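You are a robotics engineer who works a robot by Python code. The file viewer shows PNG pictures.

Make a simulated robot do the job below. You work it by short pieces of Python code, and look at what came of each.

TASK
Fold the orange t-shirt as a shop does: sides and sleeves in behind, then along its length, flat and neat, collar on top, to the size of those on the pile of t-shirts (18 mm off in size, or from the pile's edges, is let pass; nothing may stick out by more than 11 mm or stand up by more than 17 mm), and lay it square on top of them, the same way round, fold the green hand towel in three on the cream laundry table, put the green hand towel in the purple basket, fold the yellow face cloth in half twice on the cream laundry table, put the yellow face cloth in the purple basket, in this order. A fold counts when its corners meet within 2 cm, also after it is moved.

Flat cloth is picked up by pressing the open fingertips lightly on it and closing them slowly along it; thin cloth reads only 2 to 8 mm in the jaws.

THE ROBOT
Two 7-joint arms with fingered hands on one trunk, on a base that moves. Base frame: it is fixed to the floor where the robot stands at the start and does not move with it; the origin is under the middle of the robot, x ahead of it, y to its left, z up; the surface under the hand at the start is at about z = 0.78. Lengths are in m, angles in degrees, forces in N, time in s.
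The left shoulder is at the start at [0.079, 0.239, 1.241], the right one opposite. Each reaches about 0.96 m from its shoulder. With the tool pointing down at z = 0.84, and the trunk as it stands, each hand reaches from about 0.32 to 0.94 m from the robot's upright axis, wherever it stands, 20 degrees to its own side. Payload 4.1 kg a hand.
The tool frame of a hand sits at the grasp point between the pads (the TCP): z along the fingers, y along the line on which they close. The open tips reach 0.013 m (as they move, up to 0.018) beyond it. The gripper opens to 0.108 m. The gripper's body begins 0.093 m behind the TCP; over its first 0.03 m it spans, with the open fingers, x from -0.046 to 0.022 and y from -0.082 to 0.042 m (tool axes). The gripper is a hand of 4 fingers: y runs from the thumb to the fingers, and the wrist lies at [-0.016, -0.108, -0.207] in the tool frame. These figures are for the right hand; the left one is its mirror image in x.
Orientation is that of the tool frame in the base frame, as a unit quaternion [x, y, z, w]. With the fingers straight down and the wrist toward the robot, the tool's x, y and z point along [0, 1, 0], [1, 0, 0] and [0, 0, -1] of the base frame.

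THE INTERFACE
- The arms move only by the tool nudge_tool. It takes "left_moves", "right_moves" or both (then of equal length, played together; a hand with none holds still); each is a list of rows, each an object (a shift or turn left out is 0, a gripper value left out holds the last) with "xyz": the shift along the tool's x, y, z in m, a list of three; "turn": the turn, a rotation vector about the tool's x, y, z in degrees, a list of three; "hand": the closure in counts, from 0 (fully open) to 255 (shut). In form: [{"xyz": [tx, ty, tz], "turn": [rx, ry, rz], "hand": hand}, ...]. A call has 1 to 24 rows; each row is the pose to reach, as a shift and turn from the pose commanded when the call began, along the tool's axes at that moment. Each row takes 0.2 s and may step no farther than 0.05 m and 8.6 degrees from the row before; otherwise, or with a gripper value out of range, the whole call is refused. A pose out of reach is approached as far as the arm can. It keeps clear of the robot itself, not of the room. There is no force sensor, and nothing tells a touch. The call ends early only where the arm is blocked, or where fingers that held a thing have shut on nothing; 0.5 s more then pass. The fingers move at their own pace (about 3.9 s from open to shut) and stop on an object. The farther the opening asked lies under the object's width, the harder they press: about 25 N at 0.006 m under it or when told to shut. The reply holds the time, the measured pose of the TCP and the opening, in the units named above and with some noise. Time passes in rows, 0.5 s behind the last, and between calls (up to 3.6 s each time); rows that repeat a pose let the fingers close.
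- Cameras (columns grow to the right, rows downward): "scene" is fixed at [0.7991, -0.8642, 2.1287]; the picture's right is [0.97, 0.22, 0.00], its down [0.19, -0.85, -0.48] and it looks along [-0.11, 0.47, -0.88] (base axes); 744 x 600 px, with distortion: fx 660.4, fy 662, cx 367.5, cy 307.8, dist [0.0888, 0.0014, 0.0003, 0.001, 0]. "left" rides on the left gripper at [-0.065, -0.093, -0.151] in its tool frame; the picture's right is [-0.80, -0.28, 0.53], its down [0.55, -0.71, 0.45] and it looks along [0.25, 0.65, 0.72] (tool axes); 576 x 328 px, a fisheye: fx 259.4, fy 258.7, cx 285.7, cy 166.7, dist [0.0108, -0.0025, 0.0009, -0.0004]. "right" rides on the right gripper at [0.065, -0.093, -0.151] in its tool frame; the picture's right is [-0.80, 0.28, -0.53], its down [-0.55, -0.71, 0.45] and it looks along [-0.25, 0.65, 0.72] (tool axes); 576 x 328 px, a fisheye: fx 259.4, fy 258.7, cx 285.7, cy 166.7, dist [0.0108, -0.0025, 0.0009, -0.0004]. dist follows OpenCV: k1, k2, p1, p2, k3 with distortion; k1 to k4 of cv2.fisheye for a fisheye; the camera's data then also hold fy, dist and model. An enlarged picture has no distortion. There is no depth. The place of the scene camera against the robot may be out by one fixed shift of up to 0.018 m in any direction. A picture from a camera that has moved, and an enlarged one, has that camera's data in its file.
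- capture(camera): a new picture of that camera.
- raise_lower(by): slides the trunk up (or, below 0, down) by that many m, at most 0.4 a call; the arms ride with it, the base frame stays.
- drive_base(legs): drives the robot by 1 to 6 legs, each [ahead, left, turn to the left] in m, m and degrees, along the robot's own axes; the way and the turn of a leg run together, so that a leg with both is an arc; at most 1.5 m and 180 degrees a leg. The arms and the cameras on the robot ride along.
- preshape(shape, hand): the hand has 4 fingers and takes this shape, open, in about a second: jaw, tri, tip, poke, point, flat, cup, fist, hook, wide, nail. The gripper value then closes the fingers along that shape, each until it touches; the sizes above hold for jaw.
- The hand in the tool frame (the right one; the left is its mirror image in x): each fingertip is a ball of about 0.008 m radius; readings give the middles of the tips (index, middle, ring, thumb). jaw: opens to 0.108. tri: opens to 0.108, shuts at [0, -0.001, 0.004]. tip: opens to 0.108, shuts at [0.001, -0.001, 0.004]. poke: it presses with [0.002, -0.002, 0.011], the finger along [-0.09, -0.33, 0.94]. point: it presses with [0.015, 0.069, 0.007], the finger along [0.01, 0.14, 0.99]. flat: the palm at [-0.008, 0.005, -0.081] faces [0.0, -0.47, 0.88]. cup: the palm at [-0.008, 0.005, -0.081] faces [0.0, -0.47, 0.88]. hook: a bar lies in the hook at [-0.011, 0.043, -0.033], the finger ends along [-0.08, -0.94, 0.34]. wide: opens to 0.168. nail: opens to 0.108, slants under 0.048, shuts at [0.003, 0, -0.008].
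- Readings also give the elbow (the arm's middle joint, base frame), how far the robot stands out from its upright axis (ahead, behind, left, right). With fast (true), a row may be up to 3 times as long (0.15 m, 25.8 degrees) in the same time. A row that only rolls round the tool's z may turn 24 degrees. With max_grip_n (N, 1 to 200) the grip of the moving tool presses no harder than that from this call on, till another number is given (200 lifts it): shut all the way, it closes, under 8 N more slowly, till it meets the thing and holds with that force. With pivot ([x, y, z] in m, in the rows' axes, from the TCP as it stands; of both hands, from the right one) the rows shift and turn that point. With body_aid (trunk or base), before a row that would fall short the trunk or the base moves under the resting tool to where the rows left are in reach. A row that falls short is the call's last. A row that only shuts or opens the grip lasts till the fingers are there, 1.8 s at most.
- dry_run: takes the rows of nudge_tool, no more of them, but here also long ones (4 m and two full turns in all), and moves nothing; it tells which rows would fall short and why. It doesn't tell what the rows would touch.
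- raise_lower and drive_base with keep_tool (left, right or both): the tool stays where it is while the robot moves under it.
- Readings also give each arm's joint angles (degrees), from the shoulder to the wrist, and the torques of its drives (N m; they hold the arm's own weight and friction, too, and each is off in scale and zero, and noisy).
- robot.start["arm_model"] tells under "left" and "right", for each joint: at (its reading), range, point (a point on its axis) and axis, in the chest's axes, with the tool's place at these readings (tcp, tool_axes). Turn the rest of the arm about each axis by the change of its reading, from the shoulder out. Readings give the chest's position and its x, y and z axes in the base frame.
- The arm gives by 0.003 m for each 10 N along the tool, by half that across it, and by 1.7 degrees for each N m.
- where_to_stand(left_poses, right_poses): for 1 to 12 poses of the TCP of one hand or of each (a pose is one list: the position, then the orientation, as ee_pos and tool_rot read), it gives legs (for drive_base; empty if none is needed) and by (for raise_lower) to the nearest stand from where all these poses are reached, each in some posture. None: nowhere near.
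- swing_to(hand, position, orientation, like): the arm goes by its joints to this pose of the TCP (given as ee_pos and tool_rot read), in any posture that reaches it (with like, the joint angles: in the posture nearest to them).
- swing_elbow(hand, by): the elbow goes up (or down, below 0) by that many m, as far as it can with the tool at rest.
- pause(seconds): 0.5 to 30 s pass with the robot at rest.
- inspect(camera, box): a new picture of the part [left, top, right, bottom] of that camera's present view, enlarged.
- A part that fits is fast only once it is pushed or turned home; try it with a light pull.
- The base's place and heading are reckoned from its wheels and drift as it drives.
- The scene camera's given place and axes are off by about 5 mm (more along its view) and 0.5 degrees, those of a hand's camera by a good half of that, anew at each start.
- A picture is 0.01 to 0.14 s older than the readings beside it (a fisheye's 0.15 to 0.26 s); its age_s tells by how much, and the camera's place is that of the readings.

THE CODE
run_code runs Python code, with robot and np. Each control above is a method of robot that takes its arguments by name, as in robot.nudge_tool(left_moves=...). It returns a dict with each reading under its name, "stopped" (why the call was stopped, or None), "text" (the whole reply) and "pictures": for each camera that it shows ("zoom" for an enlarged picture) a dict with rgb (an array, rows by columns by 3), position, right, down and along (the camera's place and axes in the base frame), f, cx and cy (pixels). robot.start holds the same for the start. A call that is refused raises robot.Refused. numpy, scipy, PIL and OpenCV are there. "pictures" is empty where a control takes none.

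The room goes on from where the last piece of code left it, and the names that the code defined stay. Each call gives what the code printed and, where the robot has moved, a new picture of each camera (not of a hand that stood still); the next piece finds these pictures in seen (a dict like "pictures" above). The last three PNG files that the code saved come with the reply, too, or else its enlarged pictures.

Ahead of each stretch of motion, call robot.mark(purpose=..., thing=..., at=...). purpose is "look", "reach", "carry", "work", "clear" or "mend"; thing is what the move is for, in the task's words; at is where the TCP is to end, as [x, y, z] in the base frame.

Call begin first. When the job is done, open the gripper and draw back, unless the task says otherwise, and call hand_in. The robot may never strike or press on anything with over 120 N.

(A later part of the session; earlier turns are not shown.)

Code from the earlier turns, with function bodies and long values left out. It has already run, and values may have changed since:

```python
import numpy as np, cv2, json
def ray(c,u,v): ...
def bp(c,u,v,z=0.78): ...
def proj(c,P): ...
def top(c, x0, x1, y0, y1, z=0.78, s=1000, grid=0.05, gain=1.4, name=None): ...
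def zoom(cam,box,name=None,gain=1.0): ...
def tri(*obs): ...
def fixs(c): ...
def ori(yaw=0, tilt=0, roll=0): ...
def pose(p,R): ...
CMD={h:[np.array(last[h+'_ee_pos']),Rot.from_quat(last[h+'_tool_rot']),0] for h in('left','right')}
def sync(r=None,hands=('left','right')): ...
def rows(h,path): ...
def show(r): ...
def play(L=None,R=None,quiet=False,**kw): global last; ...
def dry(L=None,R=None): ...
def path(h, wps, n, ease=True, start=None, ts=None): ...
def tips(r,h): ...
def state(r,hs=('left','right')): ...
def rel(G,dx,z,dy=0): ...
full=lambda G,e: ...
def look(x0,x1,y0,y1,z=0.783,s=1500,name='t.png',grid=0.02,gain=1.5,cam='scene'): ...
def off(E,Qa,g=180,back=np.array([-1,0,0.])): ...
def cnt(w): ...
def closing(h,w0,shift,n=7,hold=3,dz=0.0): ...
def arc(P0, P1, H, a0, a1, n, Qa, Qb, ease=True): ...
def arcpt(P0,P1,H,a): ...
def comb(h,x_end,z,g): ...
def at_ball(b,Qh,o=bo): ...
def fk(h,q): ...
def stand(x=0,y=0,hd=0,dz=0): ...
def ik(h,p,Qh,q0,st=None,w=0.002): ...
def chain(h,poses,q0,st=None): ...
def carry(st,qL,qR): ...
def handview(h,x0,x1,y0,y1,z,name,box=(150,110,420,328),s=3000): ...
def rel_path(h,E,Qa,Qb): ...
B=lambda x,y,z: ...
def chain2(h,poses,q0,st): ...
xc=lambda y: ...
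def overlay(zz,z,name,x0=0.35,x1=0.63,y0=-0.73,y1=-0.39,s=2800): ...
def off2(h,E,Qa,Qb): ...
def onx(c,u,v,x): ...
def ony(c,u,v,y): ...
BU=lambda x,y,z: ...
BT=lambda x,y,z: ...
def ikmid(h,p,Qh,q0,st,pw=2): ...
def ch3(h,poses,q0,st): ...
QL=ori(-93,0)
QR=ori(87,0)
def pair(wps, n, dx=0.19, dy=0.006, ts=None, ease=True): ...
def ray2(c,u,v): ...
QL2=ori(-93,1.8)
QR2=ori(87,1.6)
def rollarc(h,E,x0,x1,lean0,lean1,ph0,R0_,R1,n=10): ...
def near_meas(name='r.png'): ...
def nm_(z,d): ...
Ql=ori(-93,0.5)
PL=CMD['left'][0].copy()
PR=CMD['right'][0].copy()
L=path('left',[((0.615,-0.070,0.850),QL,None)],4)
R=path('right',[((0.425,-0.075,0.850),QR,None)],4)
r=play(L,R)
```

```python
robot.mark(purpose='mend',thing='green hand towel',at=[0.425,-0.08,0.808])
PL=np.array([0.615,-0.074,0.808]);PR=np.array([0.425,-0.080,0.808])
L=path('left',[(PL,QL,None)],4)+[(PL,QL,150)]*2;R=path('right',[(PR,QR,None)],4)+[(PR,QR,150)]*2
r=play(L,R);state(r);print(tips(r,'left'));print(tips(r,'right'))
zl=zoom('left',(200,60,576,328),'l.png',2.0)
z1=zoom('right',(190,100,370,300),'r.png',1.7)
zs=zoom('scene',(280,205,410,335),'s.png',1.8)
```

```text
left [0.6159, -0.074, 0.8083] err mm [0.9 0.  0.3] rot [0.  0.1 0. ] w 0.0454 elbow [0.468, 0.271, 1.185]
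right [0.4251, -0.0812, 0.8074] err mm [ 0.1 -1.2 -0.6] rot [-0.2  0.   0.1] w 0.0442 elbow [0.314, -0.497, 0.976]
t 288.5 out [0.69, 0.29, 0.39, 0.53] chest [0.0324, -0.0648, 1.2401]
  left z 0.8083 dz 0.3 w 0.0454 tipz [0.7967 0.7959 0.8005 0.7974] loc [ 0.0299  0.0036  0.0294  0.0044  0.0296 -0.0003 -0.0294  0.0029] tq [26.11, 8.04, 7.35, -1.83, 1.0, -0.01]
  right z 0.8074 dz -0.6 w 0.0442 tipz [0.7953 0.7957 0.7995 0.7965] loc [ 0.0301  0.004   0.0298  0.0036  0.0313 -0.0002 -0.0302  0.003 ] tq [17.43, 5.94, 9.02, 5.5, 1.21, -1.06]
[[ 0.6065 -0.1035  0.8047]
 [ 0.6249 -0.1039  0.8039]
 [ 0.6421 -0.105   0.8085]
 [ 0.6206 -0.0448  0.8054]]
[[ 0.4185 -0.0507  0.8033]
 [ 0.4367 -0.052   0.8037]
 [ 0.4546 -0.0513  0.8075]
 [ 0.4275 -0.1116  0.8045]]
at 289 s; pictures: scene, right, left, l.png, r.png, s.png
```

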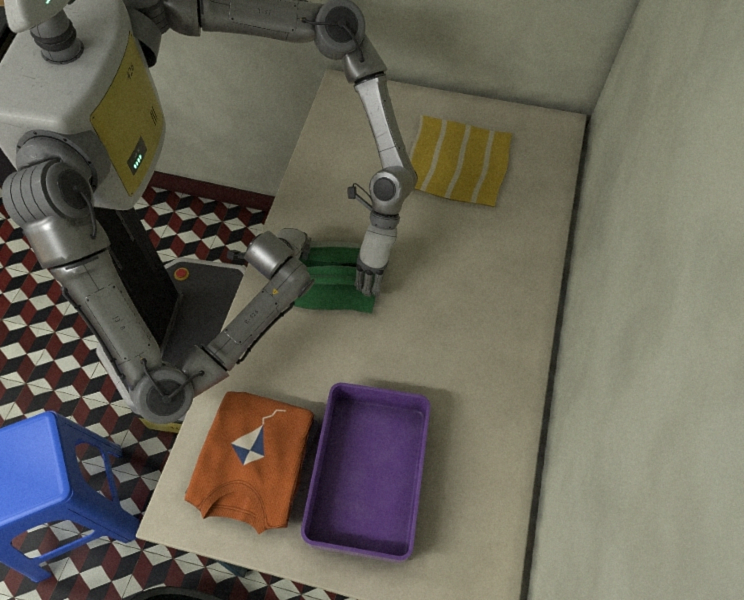

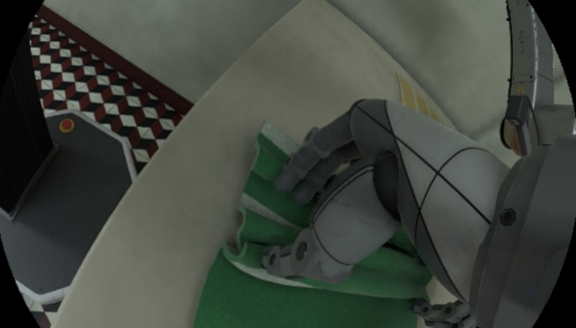

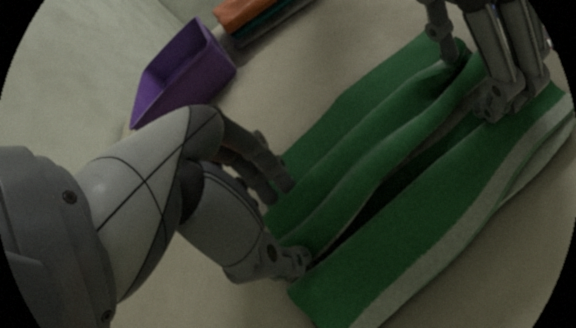

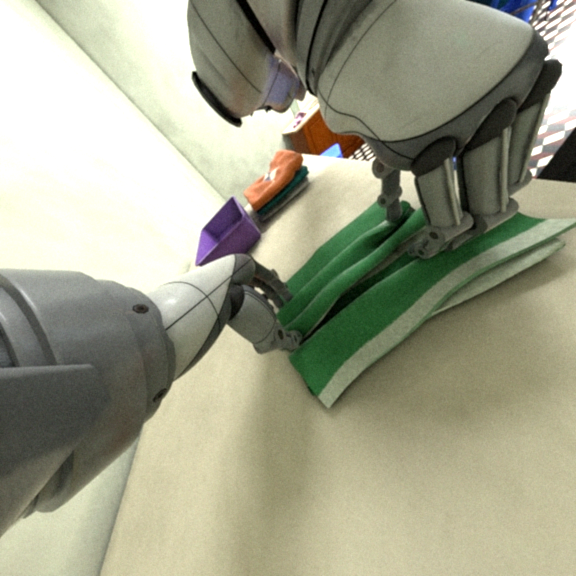

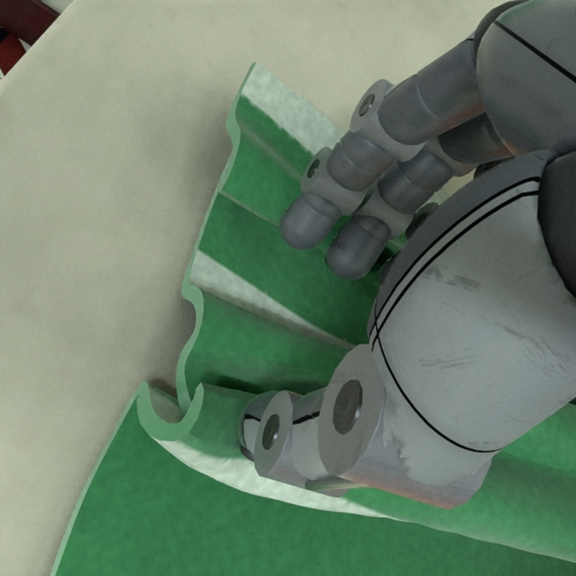

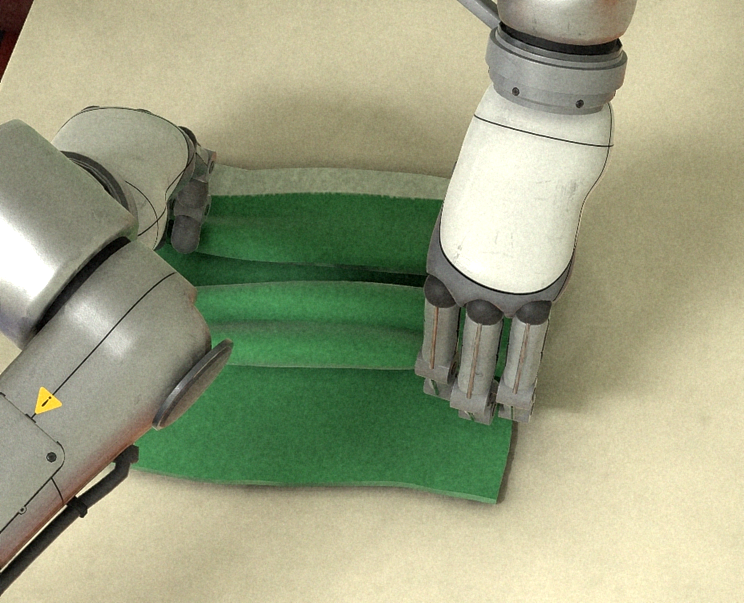

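```python
robot.mark(purpose='mend',thing='green hand towel',at=[0.425,-0.13,0.835])
L=path('left',[((0.615,-0.076,0.832),QL,None),((0.615,-0.125,0.838),QL,166)],5,ts=[0.45,1]);R=path('right',[((0.425,-0.082,0.832),QR,None),((0.425,-0.135,0.838),QR,166)],5,ts=[0.45,1])
r=play(L,R)
zl=handview('left',0.36,0.70,-0.22,0.08,0.785,'l.png',box=(200,0,576,328),s=2500)
zr=handview('right',0.36,0.70,-0.22,0.08,0.785,'r.png',box=(80,70,500,328),s=2500)
zs=zoom('scene',(280,205,410,335),'s.png',1.8)
```

```text
left [0.6157, -0.1248, 0.8379] err mm [ 0.7  0.2 -0.1] rot [0.  0.2 0. ] w 0.0371 elbow [0.479, 0.233, 1.207]
right [0.4254, -0.1347, 0.8376] err mm [ 0.4  0.3 -0.4] rot [-0.2  0.   0.1] w 0.0394 elbow [0.297, -0.543, 1.005]
t 290.1 out [0.69, 0.29, 0.35, 0.58] chest [0.0325, -0.0646, 1.2401]
at 290 s; pictures: scene, right, left, l.png, r.png, s.png
```

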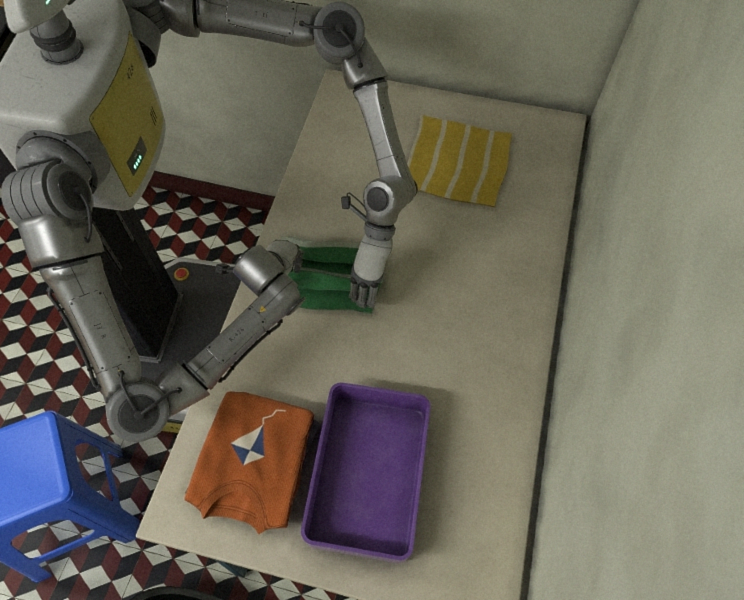

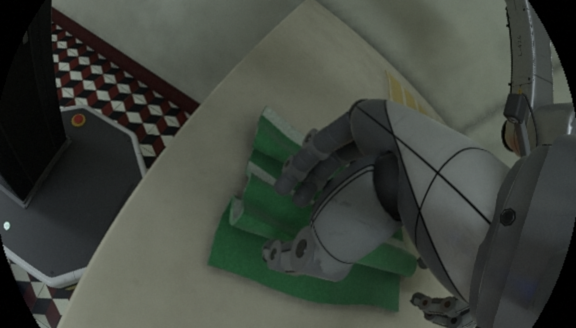

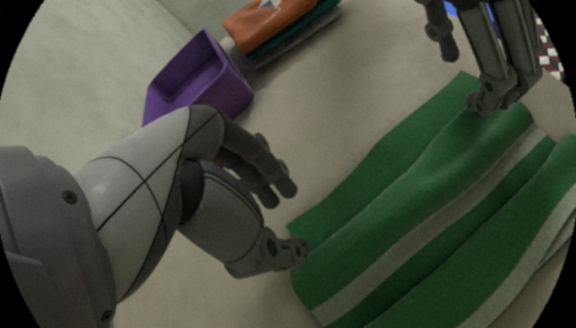

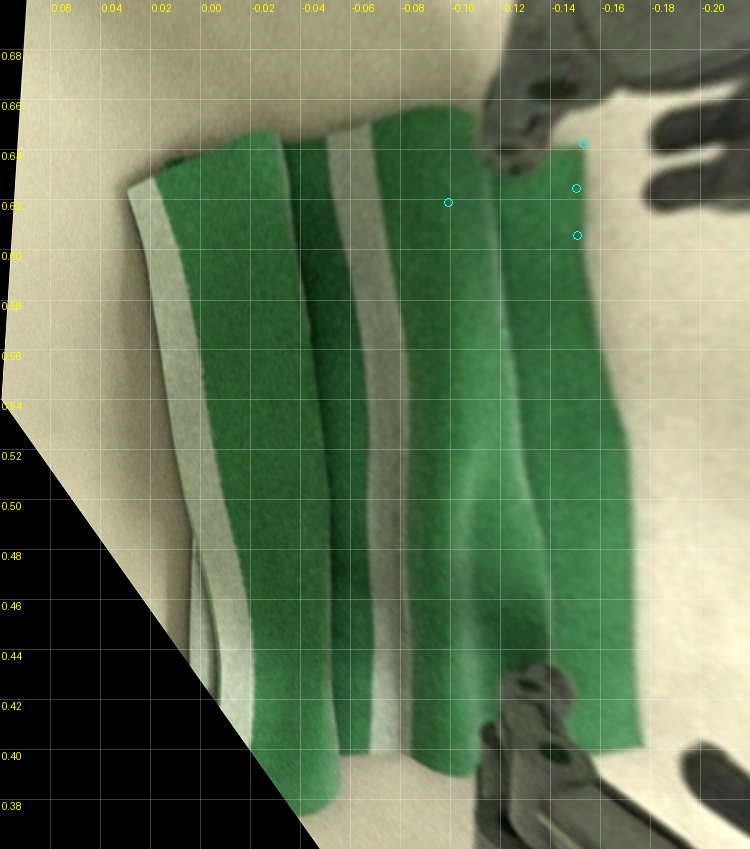

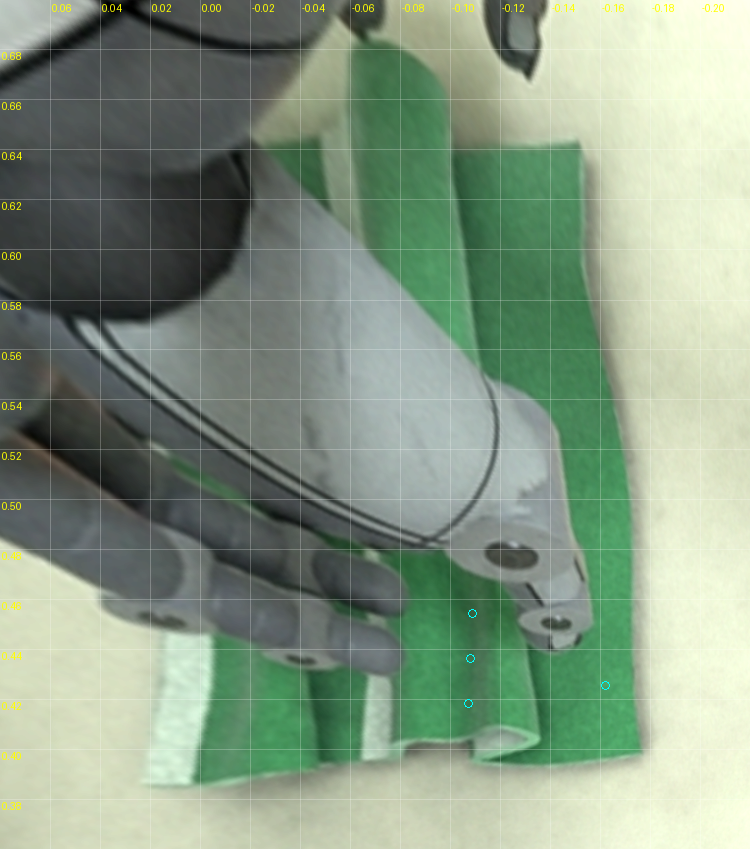

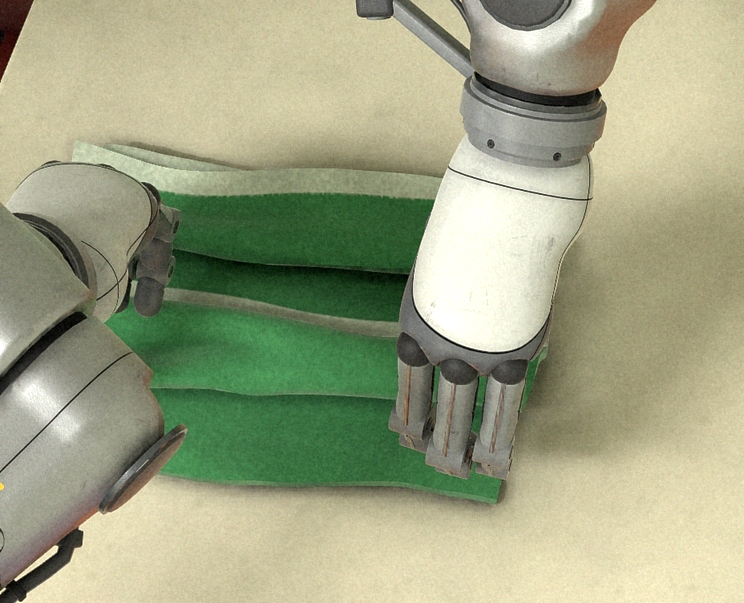

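```python
robot.mark(purpose='mend',thing='green hand towel',at=[0.425,-0.282,0.7952])
Ql=ori(-93,6);Qr=ori(87,-2.5)
L=path('left',[((0.617,-0.160,0.826),Ql,None),((0.617,-0.167,0.806),Ql,None),((0.617,-0.167,0.7955),Ql,None)],6,ts=[0.5,0.8,1])
R=path('right',[((0.423,-0.180,0.826),Qr,None),((0.423,-0.188,0.806),Qr,None),((0.423,-0.188,0.7952),Qr,None)],6,ts=[0.5,0.8,1])
L+=path('left',[((0.617,-0.279,0.7955),Ql,None)],8,start=(L[-1][0],Ql,166))
R+=path('right',[((0.423,-0.282,0.7952),Qr,None)],8,start=(R[-1][0],Qr,166))
L+=path('left',[((0.617,-0.277,0.818),Ql,None),((0.616,-0.19,0.832),QL,None)],6,start=(L[-1][0],Ql,166),ts=[0.3,1])
R+=path('right',[((0.423,-0.280,0.818),Qr,None),((0.424,-0.195,0.832),QR,None)],6,start=(R[-1][0],Qr,166),ts=[0.3,1])
r=play(L,R)
zl=handview('left',0.36,0.70,-0.30,0.06,0.785,'l.png',box=(200,0,576,328),s=2500)
zr=handview('right',0.36,0.70,-0.30,0.06,0.785,'r.png',box=(80,70,500,328),s=2500)
zz=look(0.34,0.72,-0.32,0.08,0.785,2000,'a.png')
```

```text
left [0.6171, -0.1906, 0.8318] err mm [ 1.1 -0.6 -0.2] rot [-0.   0.   0.1] w 0.0381 elbow [0.482, 0.174, 1.194]
right [0.4245, -0.1962, 0.8313] err mm [ 0.5 -1.2 -0.7] rot [0.  0.2 0. ] w 0.0397 elbow [0.26, -0.589, 1.034]
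t 294.6 out [0.69, 0.29, 0.3, 0.62] chest [0.0324, -0.0657, 1.2403]
at 295 s; pictures: scene, right, left, l.png, r.png, a.png
```

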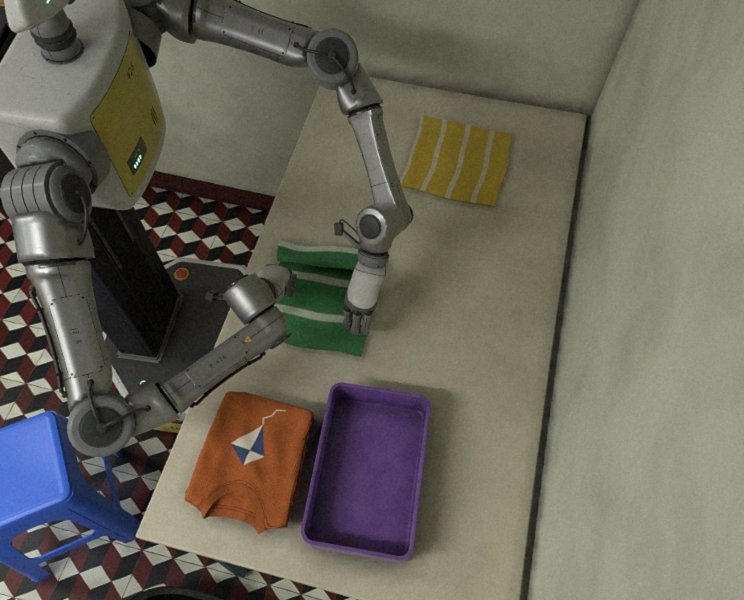

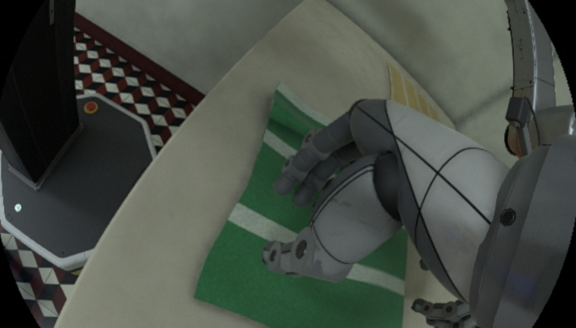

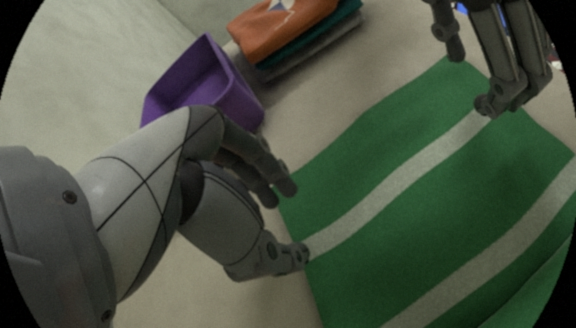

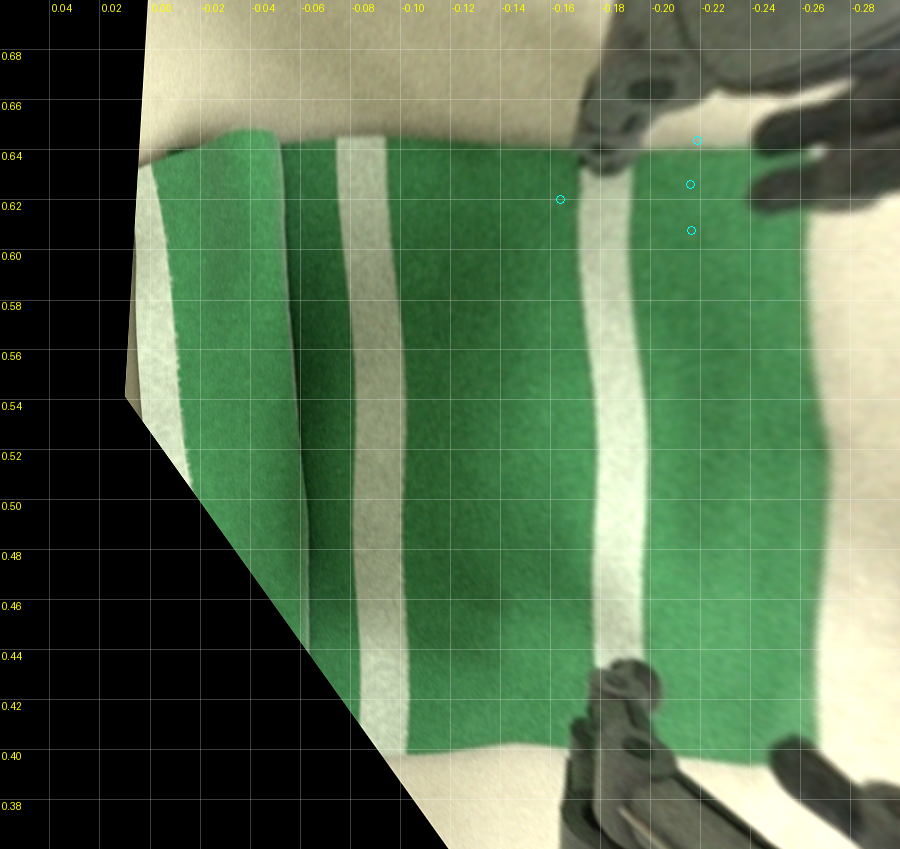

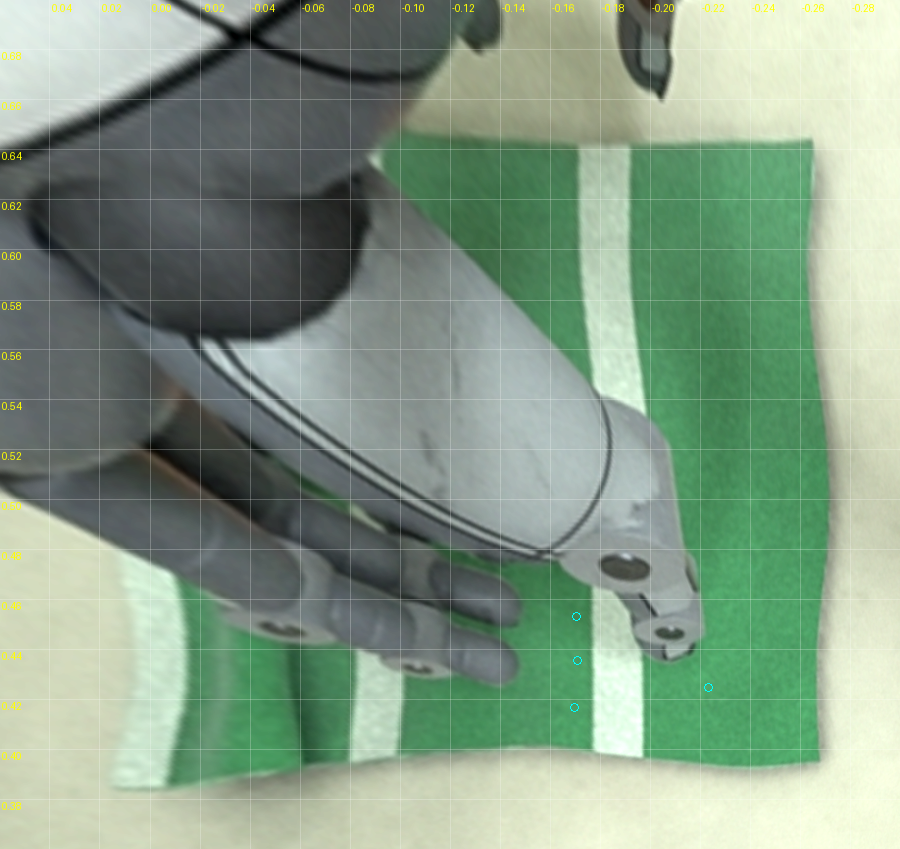

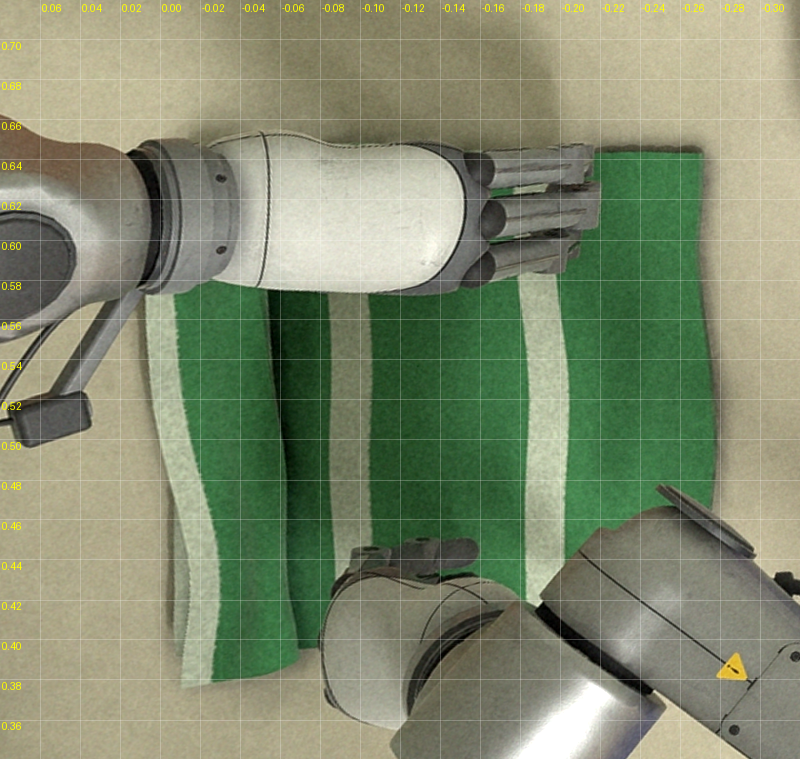

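```python
robot.mark(purpose='reach',thing='green hand towel',at=[0.426,-0.144,0.7928])
PL=np.array([0.613,-0.138,0.7926]);PR=np.array([0.426,-0.144,0.7928])
L=path('left',[(PL+[0,-0.003,0.022],QL2,None),(PL,QL2,None)],7,ts=[0.62,1]);R=path('right',[(PR+[0,-0.003,0.022],QR2,None),(PR,QR2,None)],7,ts=[0.62,1])
r=play(L,R,quiet=True);state(r);print(tips(r,'left'));print(tips(r,'right'))
r=play([(PL,QL2,255)]*4,[(PR,QR2,255)]*4,max_grip_n=14);state(r)
zl=zoom('left',(200,60,576,328),'l.png',2.0)
z1=zoom('right',(190,100,370,300),'r.png',1.7)
zs=zoom('scene',(270,225,410,355),'s.png',1.8)
```

```text
left z 0.7951 dz 2.5 w 0.0381 tipz [0.783  0.7836 0.7882 0.7839] loc [ 0.0263  0.0049  0.0253  0.0043  0.027  -0.0002 -0.0266  0.0024] tq [23.84, 5.44, 5.47, -1.81, 0.65, 0.18]
  right z 0.795 dz 2.2 w 0.04 tipz [0.7826 0.7837 0.7878 0.7849] loc [ 0.0244  0.005   0.0256  0.004   0.0239  0.     -0.026   0.0014] tq [13.55, 8.58, 6.66, 3.68, 0.75, -0.51]
[[ 0.604  -0.1645  0.791 ]
 [ 0.6224 -0.1644  0.7916]
 [ 0.6402 -0.1668  0.7962]
 [ 0.6162 -0.1121  0.7919]]
[[ 0.4192 -0.1203  0.7906]
 [ 0.4377 -0.12    0.7917]
 [ 0.4561 -0.1228  0.7958]
 [ 0.4278 -0.1713  0.7929]]
left [0.6132, -0.1385, 0.796] err mm [ 0.2 -0.5  3.4] rot [ 0.2 -0.2  0.1] w 0.0 elbow [0.473, 0.221, 1.164]
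right [0.4264, -0.1439, 0.7948] err mm [0.4 0.1 2. ] rot [ 0.3 -0.3  0. ] w 0.0093 elbow [0.274, -0.551, 0.997]
t 299.6 out [0.68, 0.29, 0.34, 0.58] chest [0.0309, -0.065, 1.2401]
  left z 0.796 dz 3.4 w 0.0 tipz [0.7832 0.7839 0.7871 0.7836] loc [ 0.0034  0.0049  0.0053  0.0043  0.0002  0.001  -0.0116  0.0041] tq [22.82, 6.13, 5.23, -2.14, 0.44, -0.23]
  right z 0.7948 dz 2.0 w 0.0093 tipz [0.7832 0.7845 0.7861 0.7855] loc [ 0.011   0.0039  0.0125  0.0028  0.0083  0.0011 -0.006   0.0011] tq [12.66, 10.01, 6.86, 3.36, 0.58, 0.11]
at 300 s; pictures: scene, right, left, l.png, r.png, s.png
```

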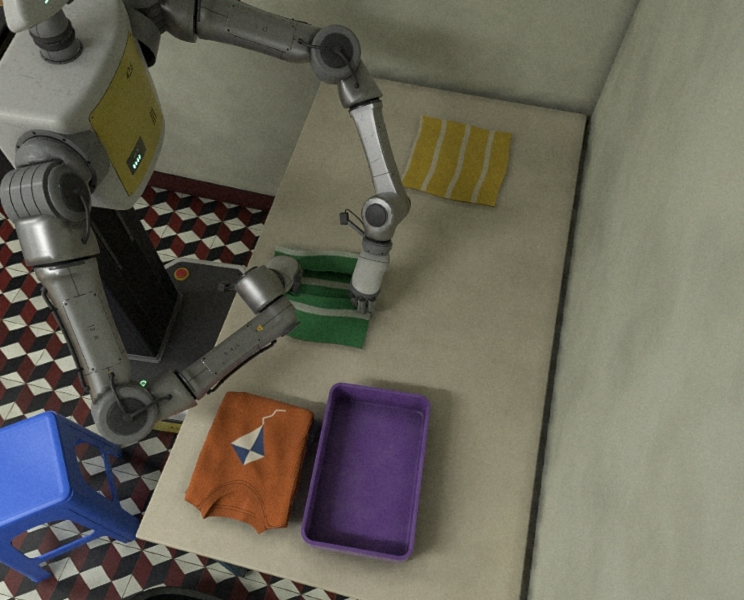

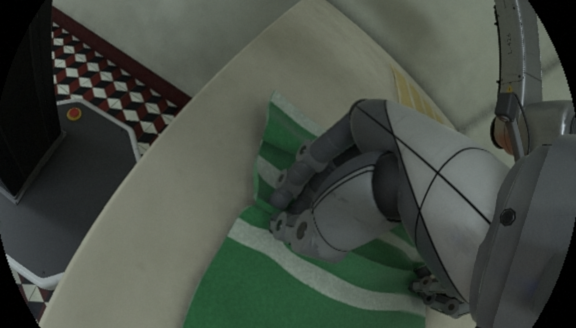

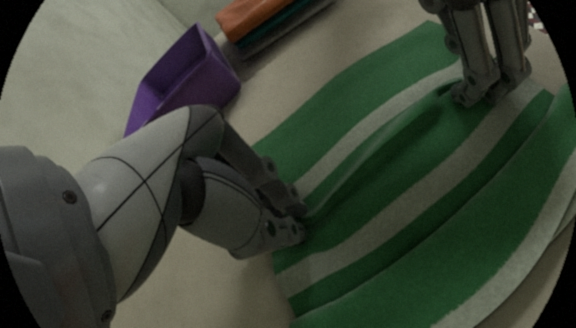

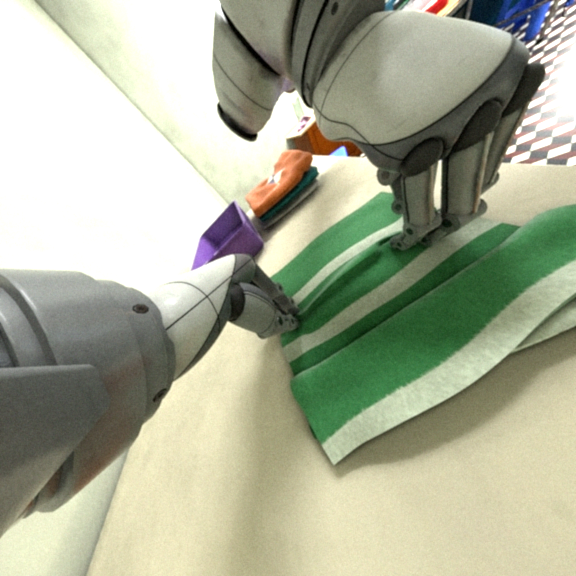

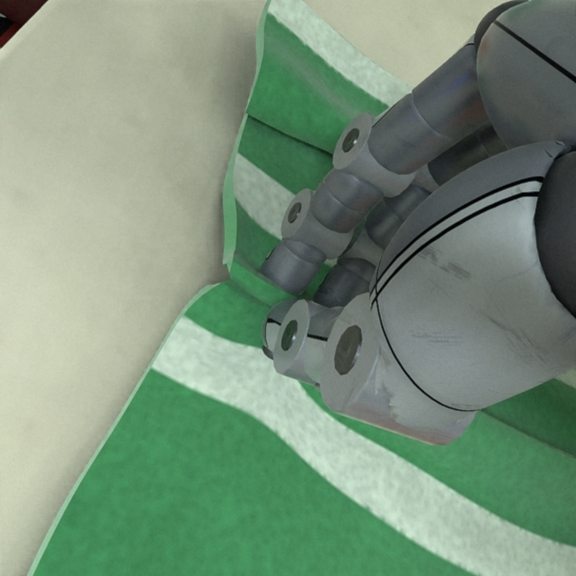

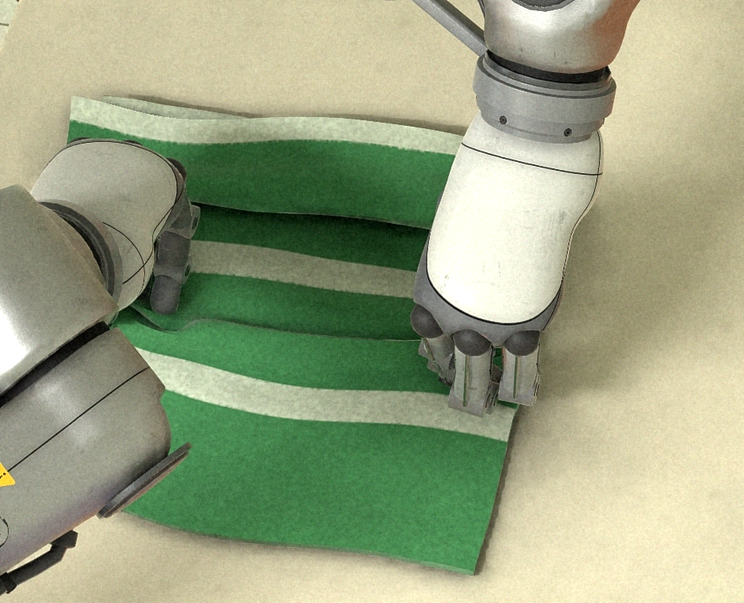

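```python
z1=zoom('right',(240,175,320,255),'r.png',2.0)
zl2=zoom('left',(400,50,520,140),'l2.png',2.6)
zs=zoom('scene',(282,270,322,302),'s.png',2.0)
```

```text
at 300 s; pictures: r.png, l2.png, s.png
```

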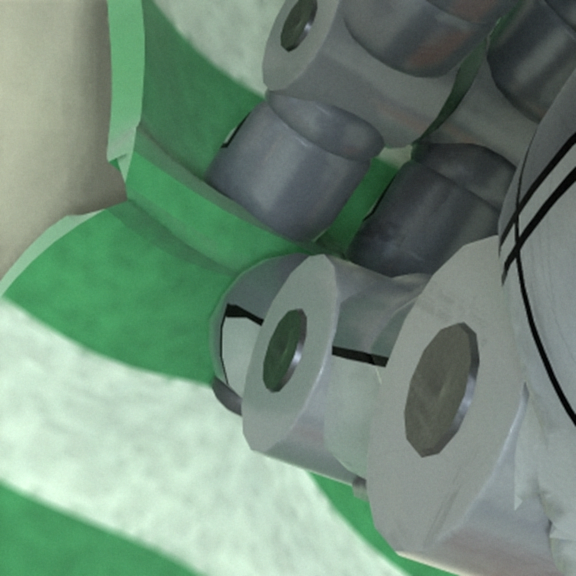

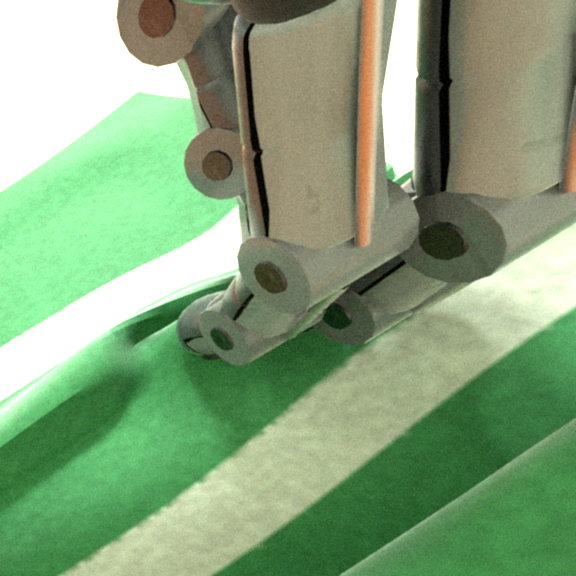

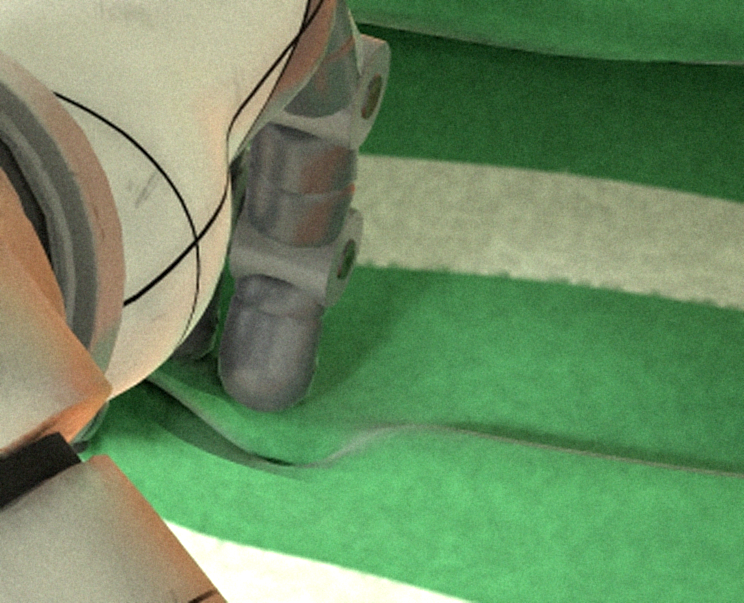

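```python
robot.mark(purpose='mend',thing='green hand towel',at=[0.426,-0.144,0.798])
P2=np.array([0.426,-0.143,0.7985])
r=play(None,[(P2,QR2,255),(P2,QR2,185),(P2,QR2,185)]);state(r,('right',));print(tips(r,'right'))
z1=zoom('right',(225,160,335,270),'r.png',2.0)
zl2=zoom('left',(380,40,520,150),'l2.png',2.6)
zs=zoom('scene',(282,270,342,312),'s.png',2.0)
```

```text
left [0.6134, -0.1386, 0.796] err mm [ 0.4 -0.6  3.4] rot [ 0.2 -0.2  0.1] w 0.0 elbow [0.473, 0.221, 1.164]
right [0.4258, -0.1441, 0.7978] err mm [-0.2 -1.1 -0.7] rot [-0.  -0.2  0. ] w 0.0291 elbow [0.275, -0.551, 0.998]
t 302.1 out [0.68, 0.29, 0.34, 0.58] chest [0.0313, -0.0653, 1.2401]
  right z 0.7978 dz -0.7 w 0.0291 tipz [0.7857 0.7863 0.7906 0.7866] loc [ 0.0233  0.0047  0.0237  0.0042  0.0229 -0.0001 -0.023   0.0026] tq [15.28, 8.79, 9.17, 5.46, 1.24, -1.02]
[[ 0.419  -0.1203  0.7937]
 [ 0.4367 -0.1208  0.7943]
 [ 0.4547 -0.1227  0.7986]
 [ 0.4259 -0.1671  0.7946]]
at 302 s; pictures: scene, right, r.png, l2.png, s.png
```

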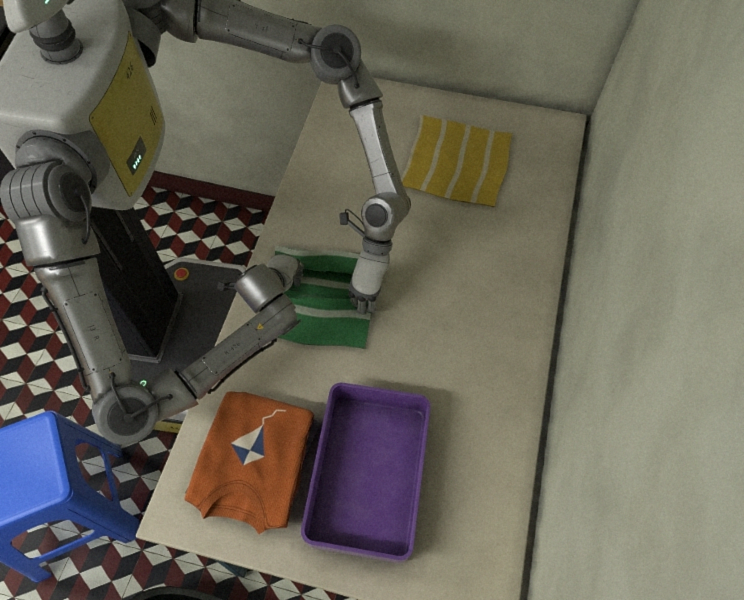

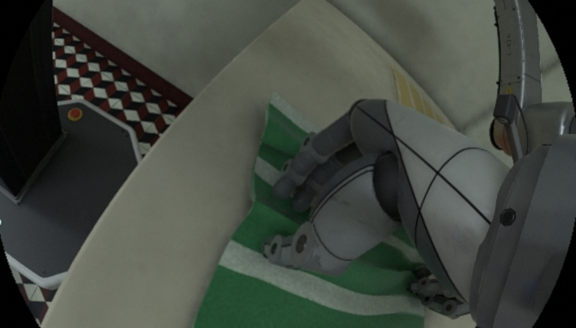

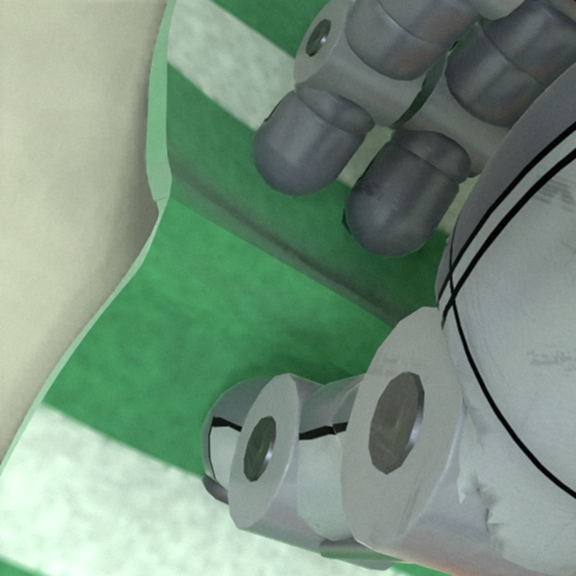

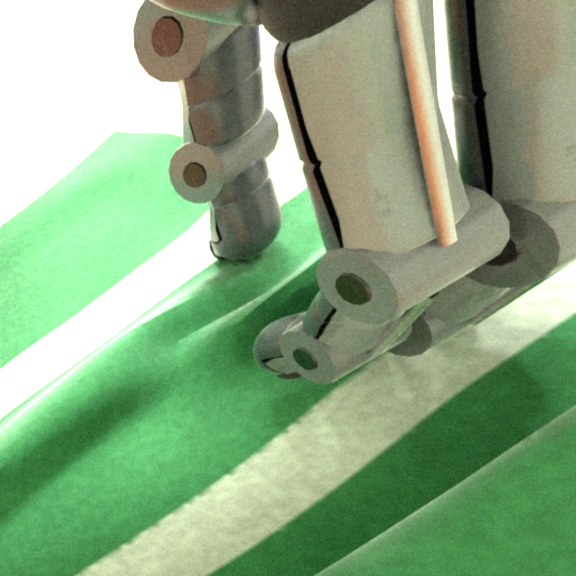

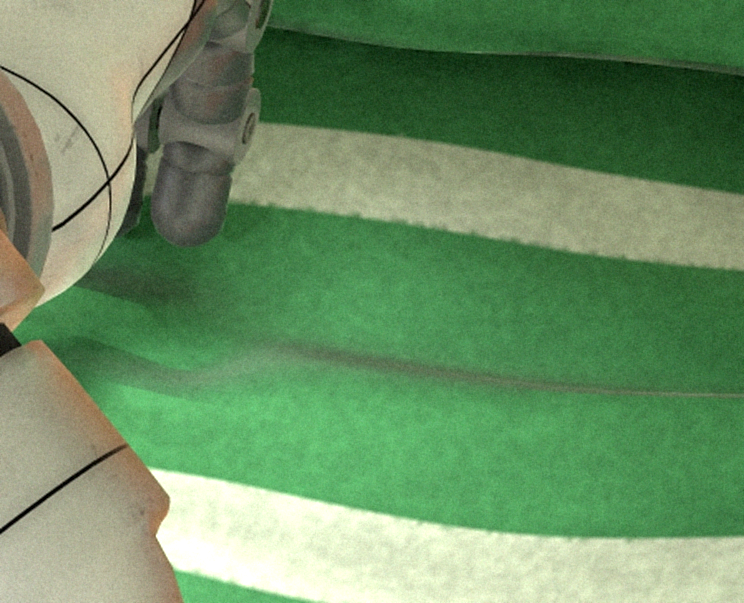

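```python
nm_(z1,dict(st4e=(45,405,0.785),st4=(200,470,0.785),st3e=(170,65,0.786),peak=(165,200,0.797),peak2=(390,315,0.797)))
P2=np.array([0.433,-0.1415,0.7928])
r=play(None,[(P2+[0,0,0.005],QR2,None),(P2,QR2,None),(P2,QR2,None)]+[(P2,QR2,255)]*3,max_grip_n=14);state(r,('right',));print(tips(r,'right'))
z1=zoom('right',(225,160,335,270),'r.png',2.0)
zl2=zoom('left',(380,40,520,150),'l2.png',2.6)
zs=zoom('scene',(282,270,342,312),'s.png',2.0)
```

```text
st4e [ 0.4   -0.172  0.785] [ 0.398 -0.174  0.789]
st4 [ 0.424 -0.171  0.785] [ 0.422 -0.173  0.789]
st3e [ 0.397 -0.113  0.786] [ 0.396 -0.116  0.79 ]
peak [ 0.401 -0.143  0.797] [ 0.4   -0.146  0.801]
peak2 [ 0.441 -0.141  0.797] [ 0.439 -0.144  0.801]
left [0.6133, -0.1386, 0.796] err mm [ 0.3 -0.6  3.4] rot [ 0.2 -0.2  0.1] w 0.0 elbow [0.473, 0.221, 1.164]
right [0.4334, -0.1413, 0.7962] err mm [0.4 0.2 3.4] rot [-0.  -0.3  0. ] w 0.0 elbow [0.28, -0.546, 0.996]
t 305.2 out [0.68, 0.29, 0.34, 0.58] chest [0.0307, -0.0653, 1.2402]
  right z 0.7962 dz 3.4 w 0.0 tipz [0.7831 0.7835 0.7872 0.784 ] loc [ 0.0038  0.0052  0.0055  0.0049  0.0005  0.0012 -0.0145  0.0038] tq [11.94, 8.99, 5.8, 3.21, 0.51, -0.23]
[[ 0.4262 -0.137   0.7911]
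 [ 0.443  -0.1362  0.7915]
 [ 0.4615 -0.1422  0.7952]
 [ 0.4323 -0.1556  0.792 ]]
at 305 s; pictures: scene, right, r.png, l2.png, s.png
```

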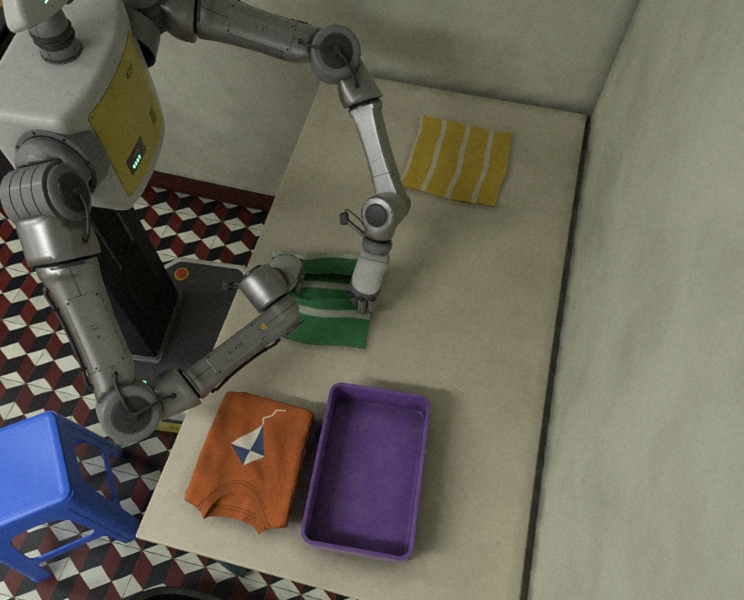

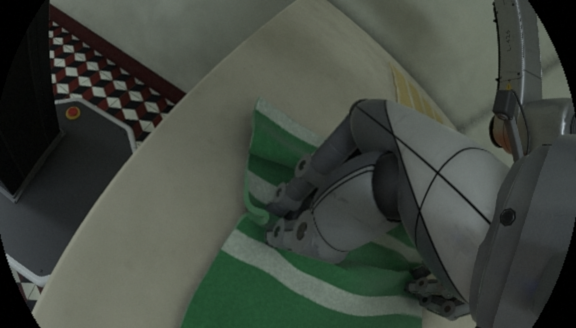

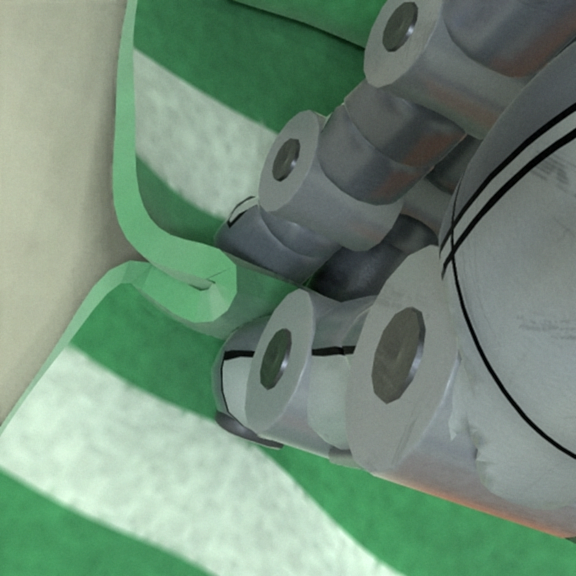

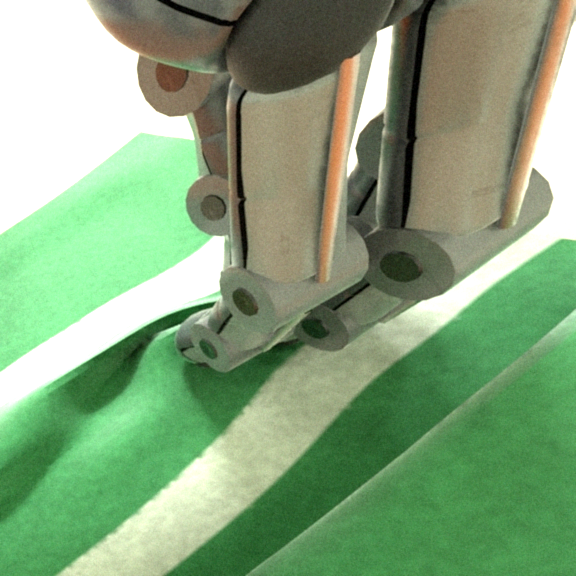

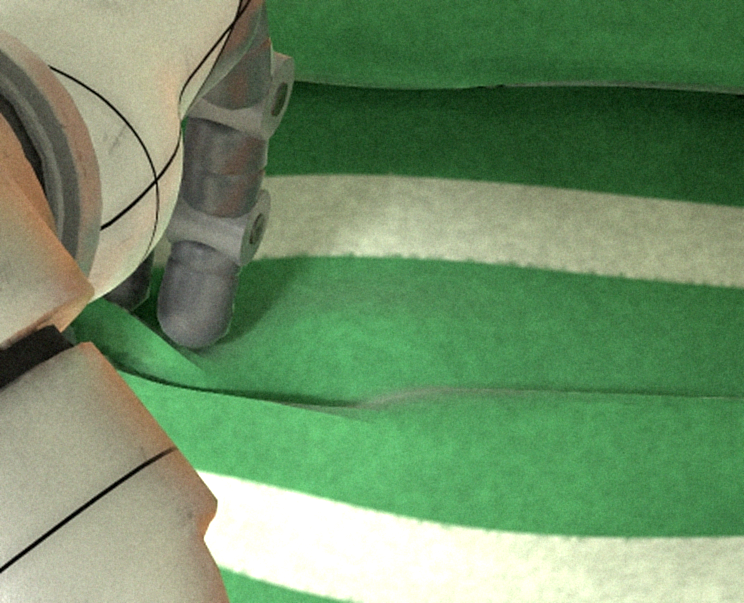

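```python
robot.mark(purpose='work',thing='green hand towel',at=[0.433,-0.175,1.06])
L=path('left',[((0.613,-0.136,0.83),QL,None),((0.614,-0.135,0.94),QL,None),((0.615,-0.178,1.06),QL,None)],13,ts=[0.2,0.55,1])
R=path('right',[((0.433,-0.138,0.83),QR,None),((0.433,-0.134,0.94),QR,None),((0.433,-0.173,1.06),QR,None)],13,ts=[0.2,0.55,1])
d=robot.dry_run(left_moves=rows('left',L),right_moves=rows('right',R));print(d['text'][:400])
if 'short' not in d['text'][:200]:
    r=play(L,R);state(r);print(r['left_joint angles'],r['right_joint angles'])
    zl=zoom('left',(230,40,576,328),'l.png',2.0)
    z1=zoom('right',(170,130,450,328),'r.png',1.7)
    zs=zoom('scene',(230,190,420,360),'s.png',1.8)
```

```text
every row is in reach
left fingertips at the last pose, as now bent (base frame): [[0.606, -0.181, 1.055], [0.625, -0.183, 1.055], [0.643, -0.179, 1.059], [0.616, -0.165, 1.056]]
right fingertips at the last pose, as now bent (base frame): [[0.425, -0.169, 1.055], [0.442, -0.168, 1.055], [0.46, -0.174, 1.059], [0.432, -0.187, 1.056]]
left [0.6145, -0.1779, 1.06] err mm [-0.5  0.1  0. ] rot [-0.1  0.1  0.1] w 0.0 elbow [0.472, 0.21, 1.365]
right [0.4325, -0.1731, 1.0596] err mm [-0.5 -0.1 -0.4] rot [ 0.2 -0.1  0. ] w 0.0 elbow [0.366, -0.571, 1.124]
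t 309.0 out [0.7, 0.29, 0.32, 0.61] chest [0.0326, -0.0658, 1.2395]
  left z 1.06 dz 0.0 w 0.0 tipz [1.0468 1.0477 1.0509 1.0476] loc [ 0.0044  0.0052  0.0053  0.0043  0.0002  0.001  -0.011   0.0044] tq [26.35, 10.14, 7.99, -5.2, 1.33, -0.23]
  right z 1.0596 dz -0.4 w 0.0 tipz [1.0464 1.0467 1.0505 1.0477] loc [ 0.0038  0.0052  0.0055  0.0049  0.0005  0.0012 -0.0145  0.0038] tq [19.62, 9.81, 10.05, 0.28, 1.08, -1.12]
[105.2, 28.0, -107.5, 77.1, -27.9, 38.8, 120.0] [42.0, 58.4, -26.5, 128.1, -86.4, 78.9, 164.0]
at 310 s; pictures: scene, right, left, l.png, r.png, s.png
```

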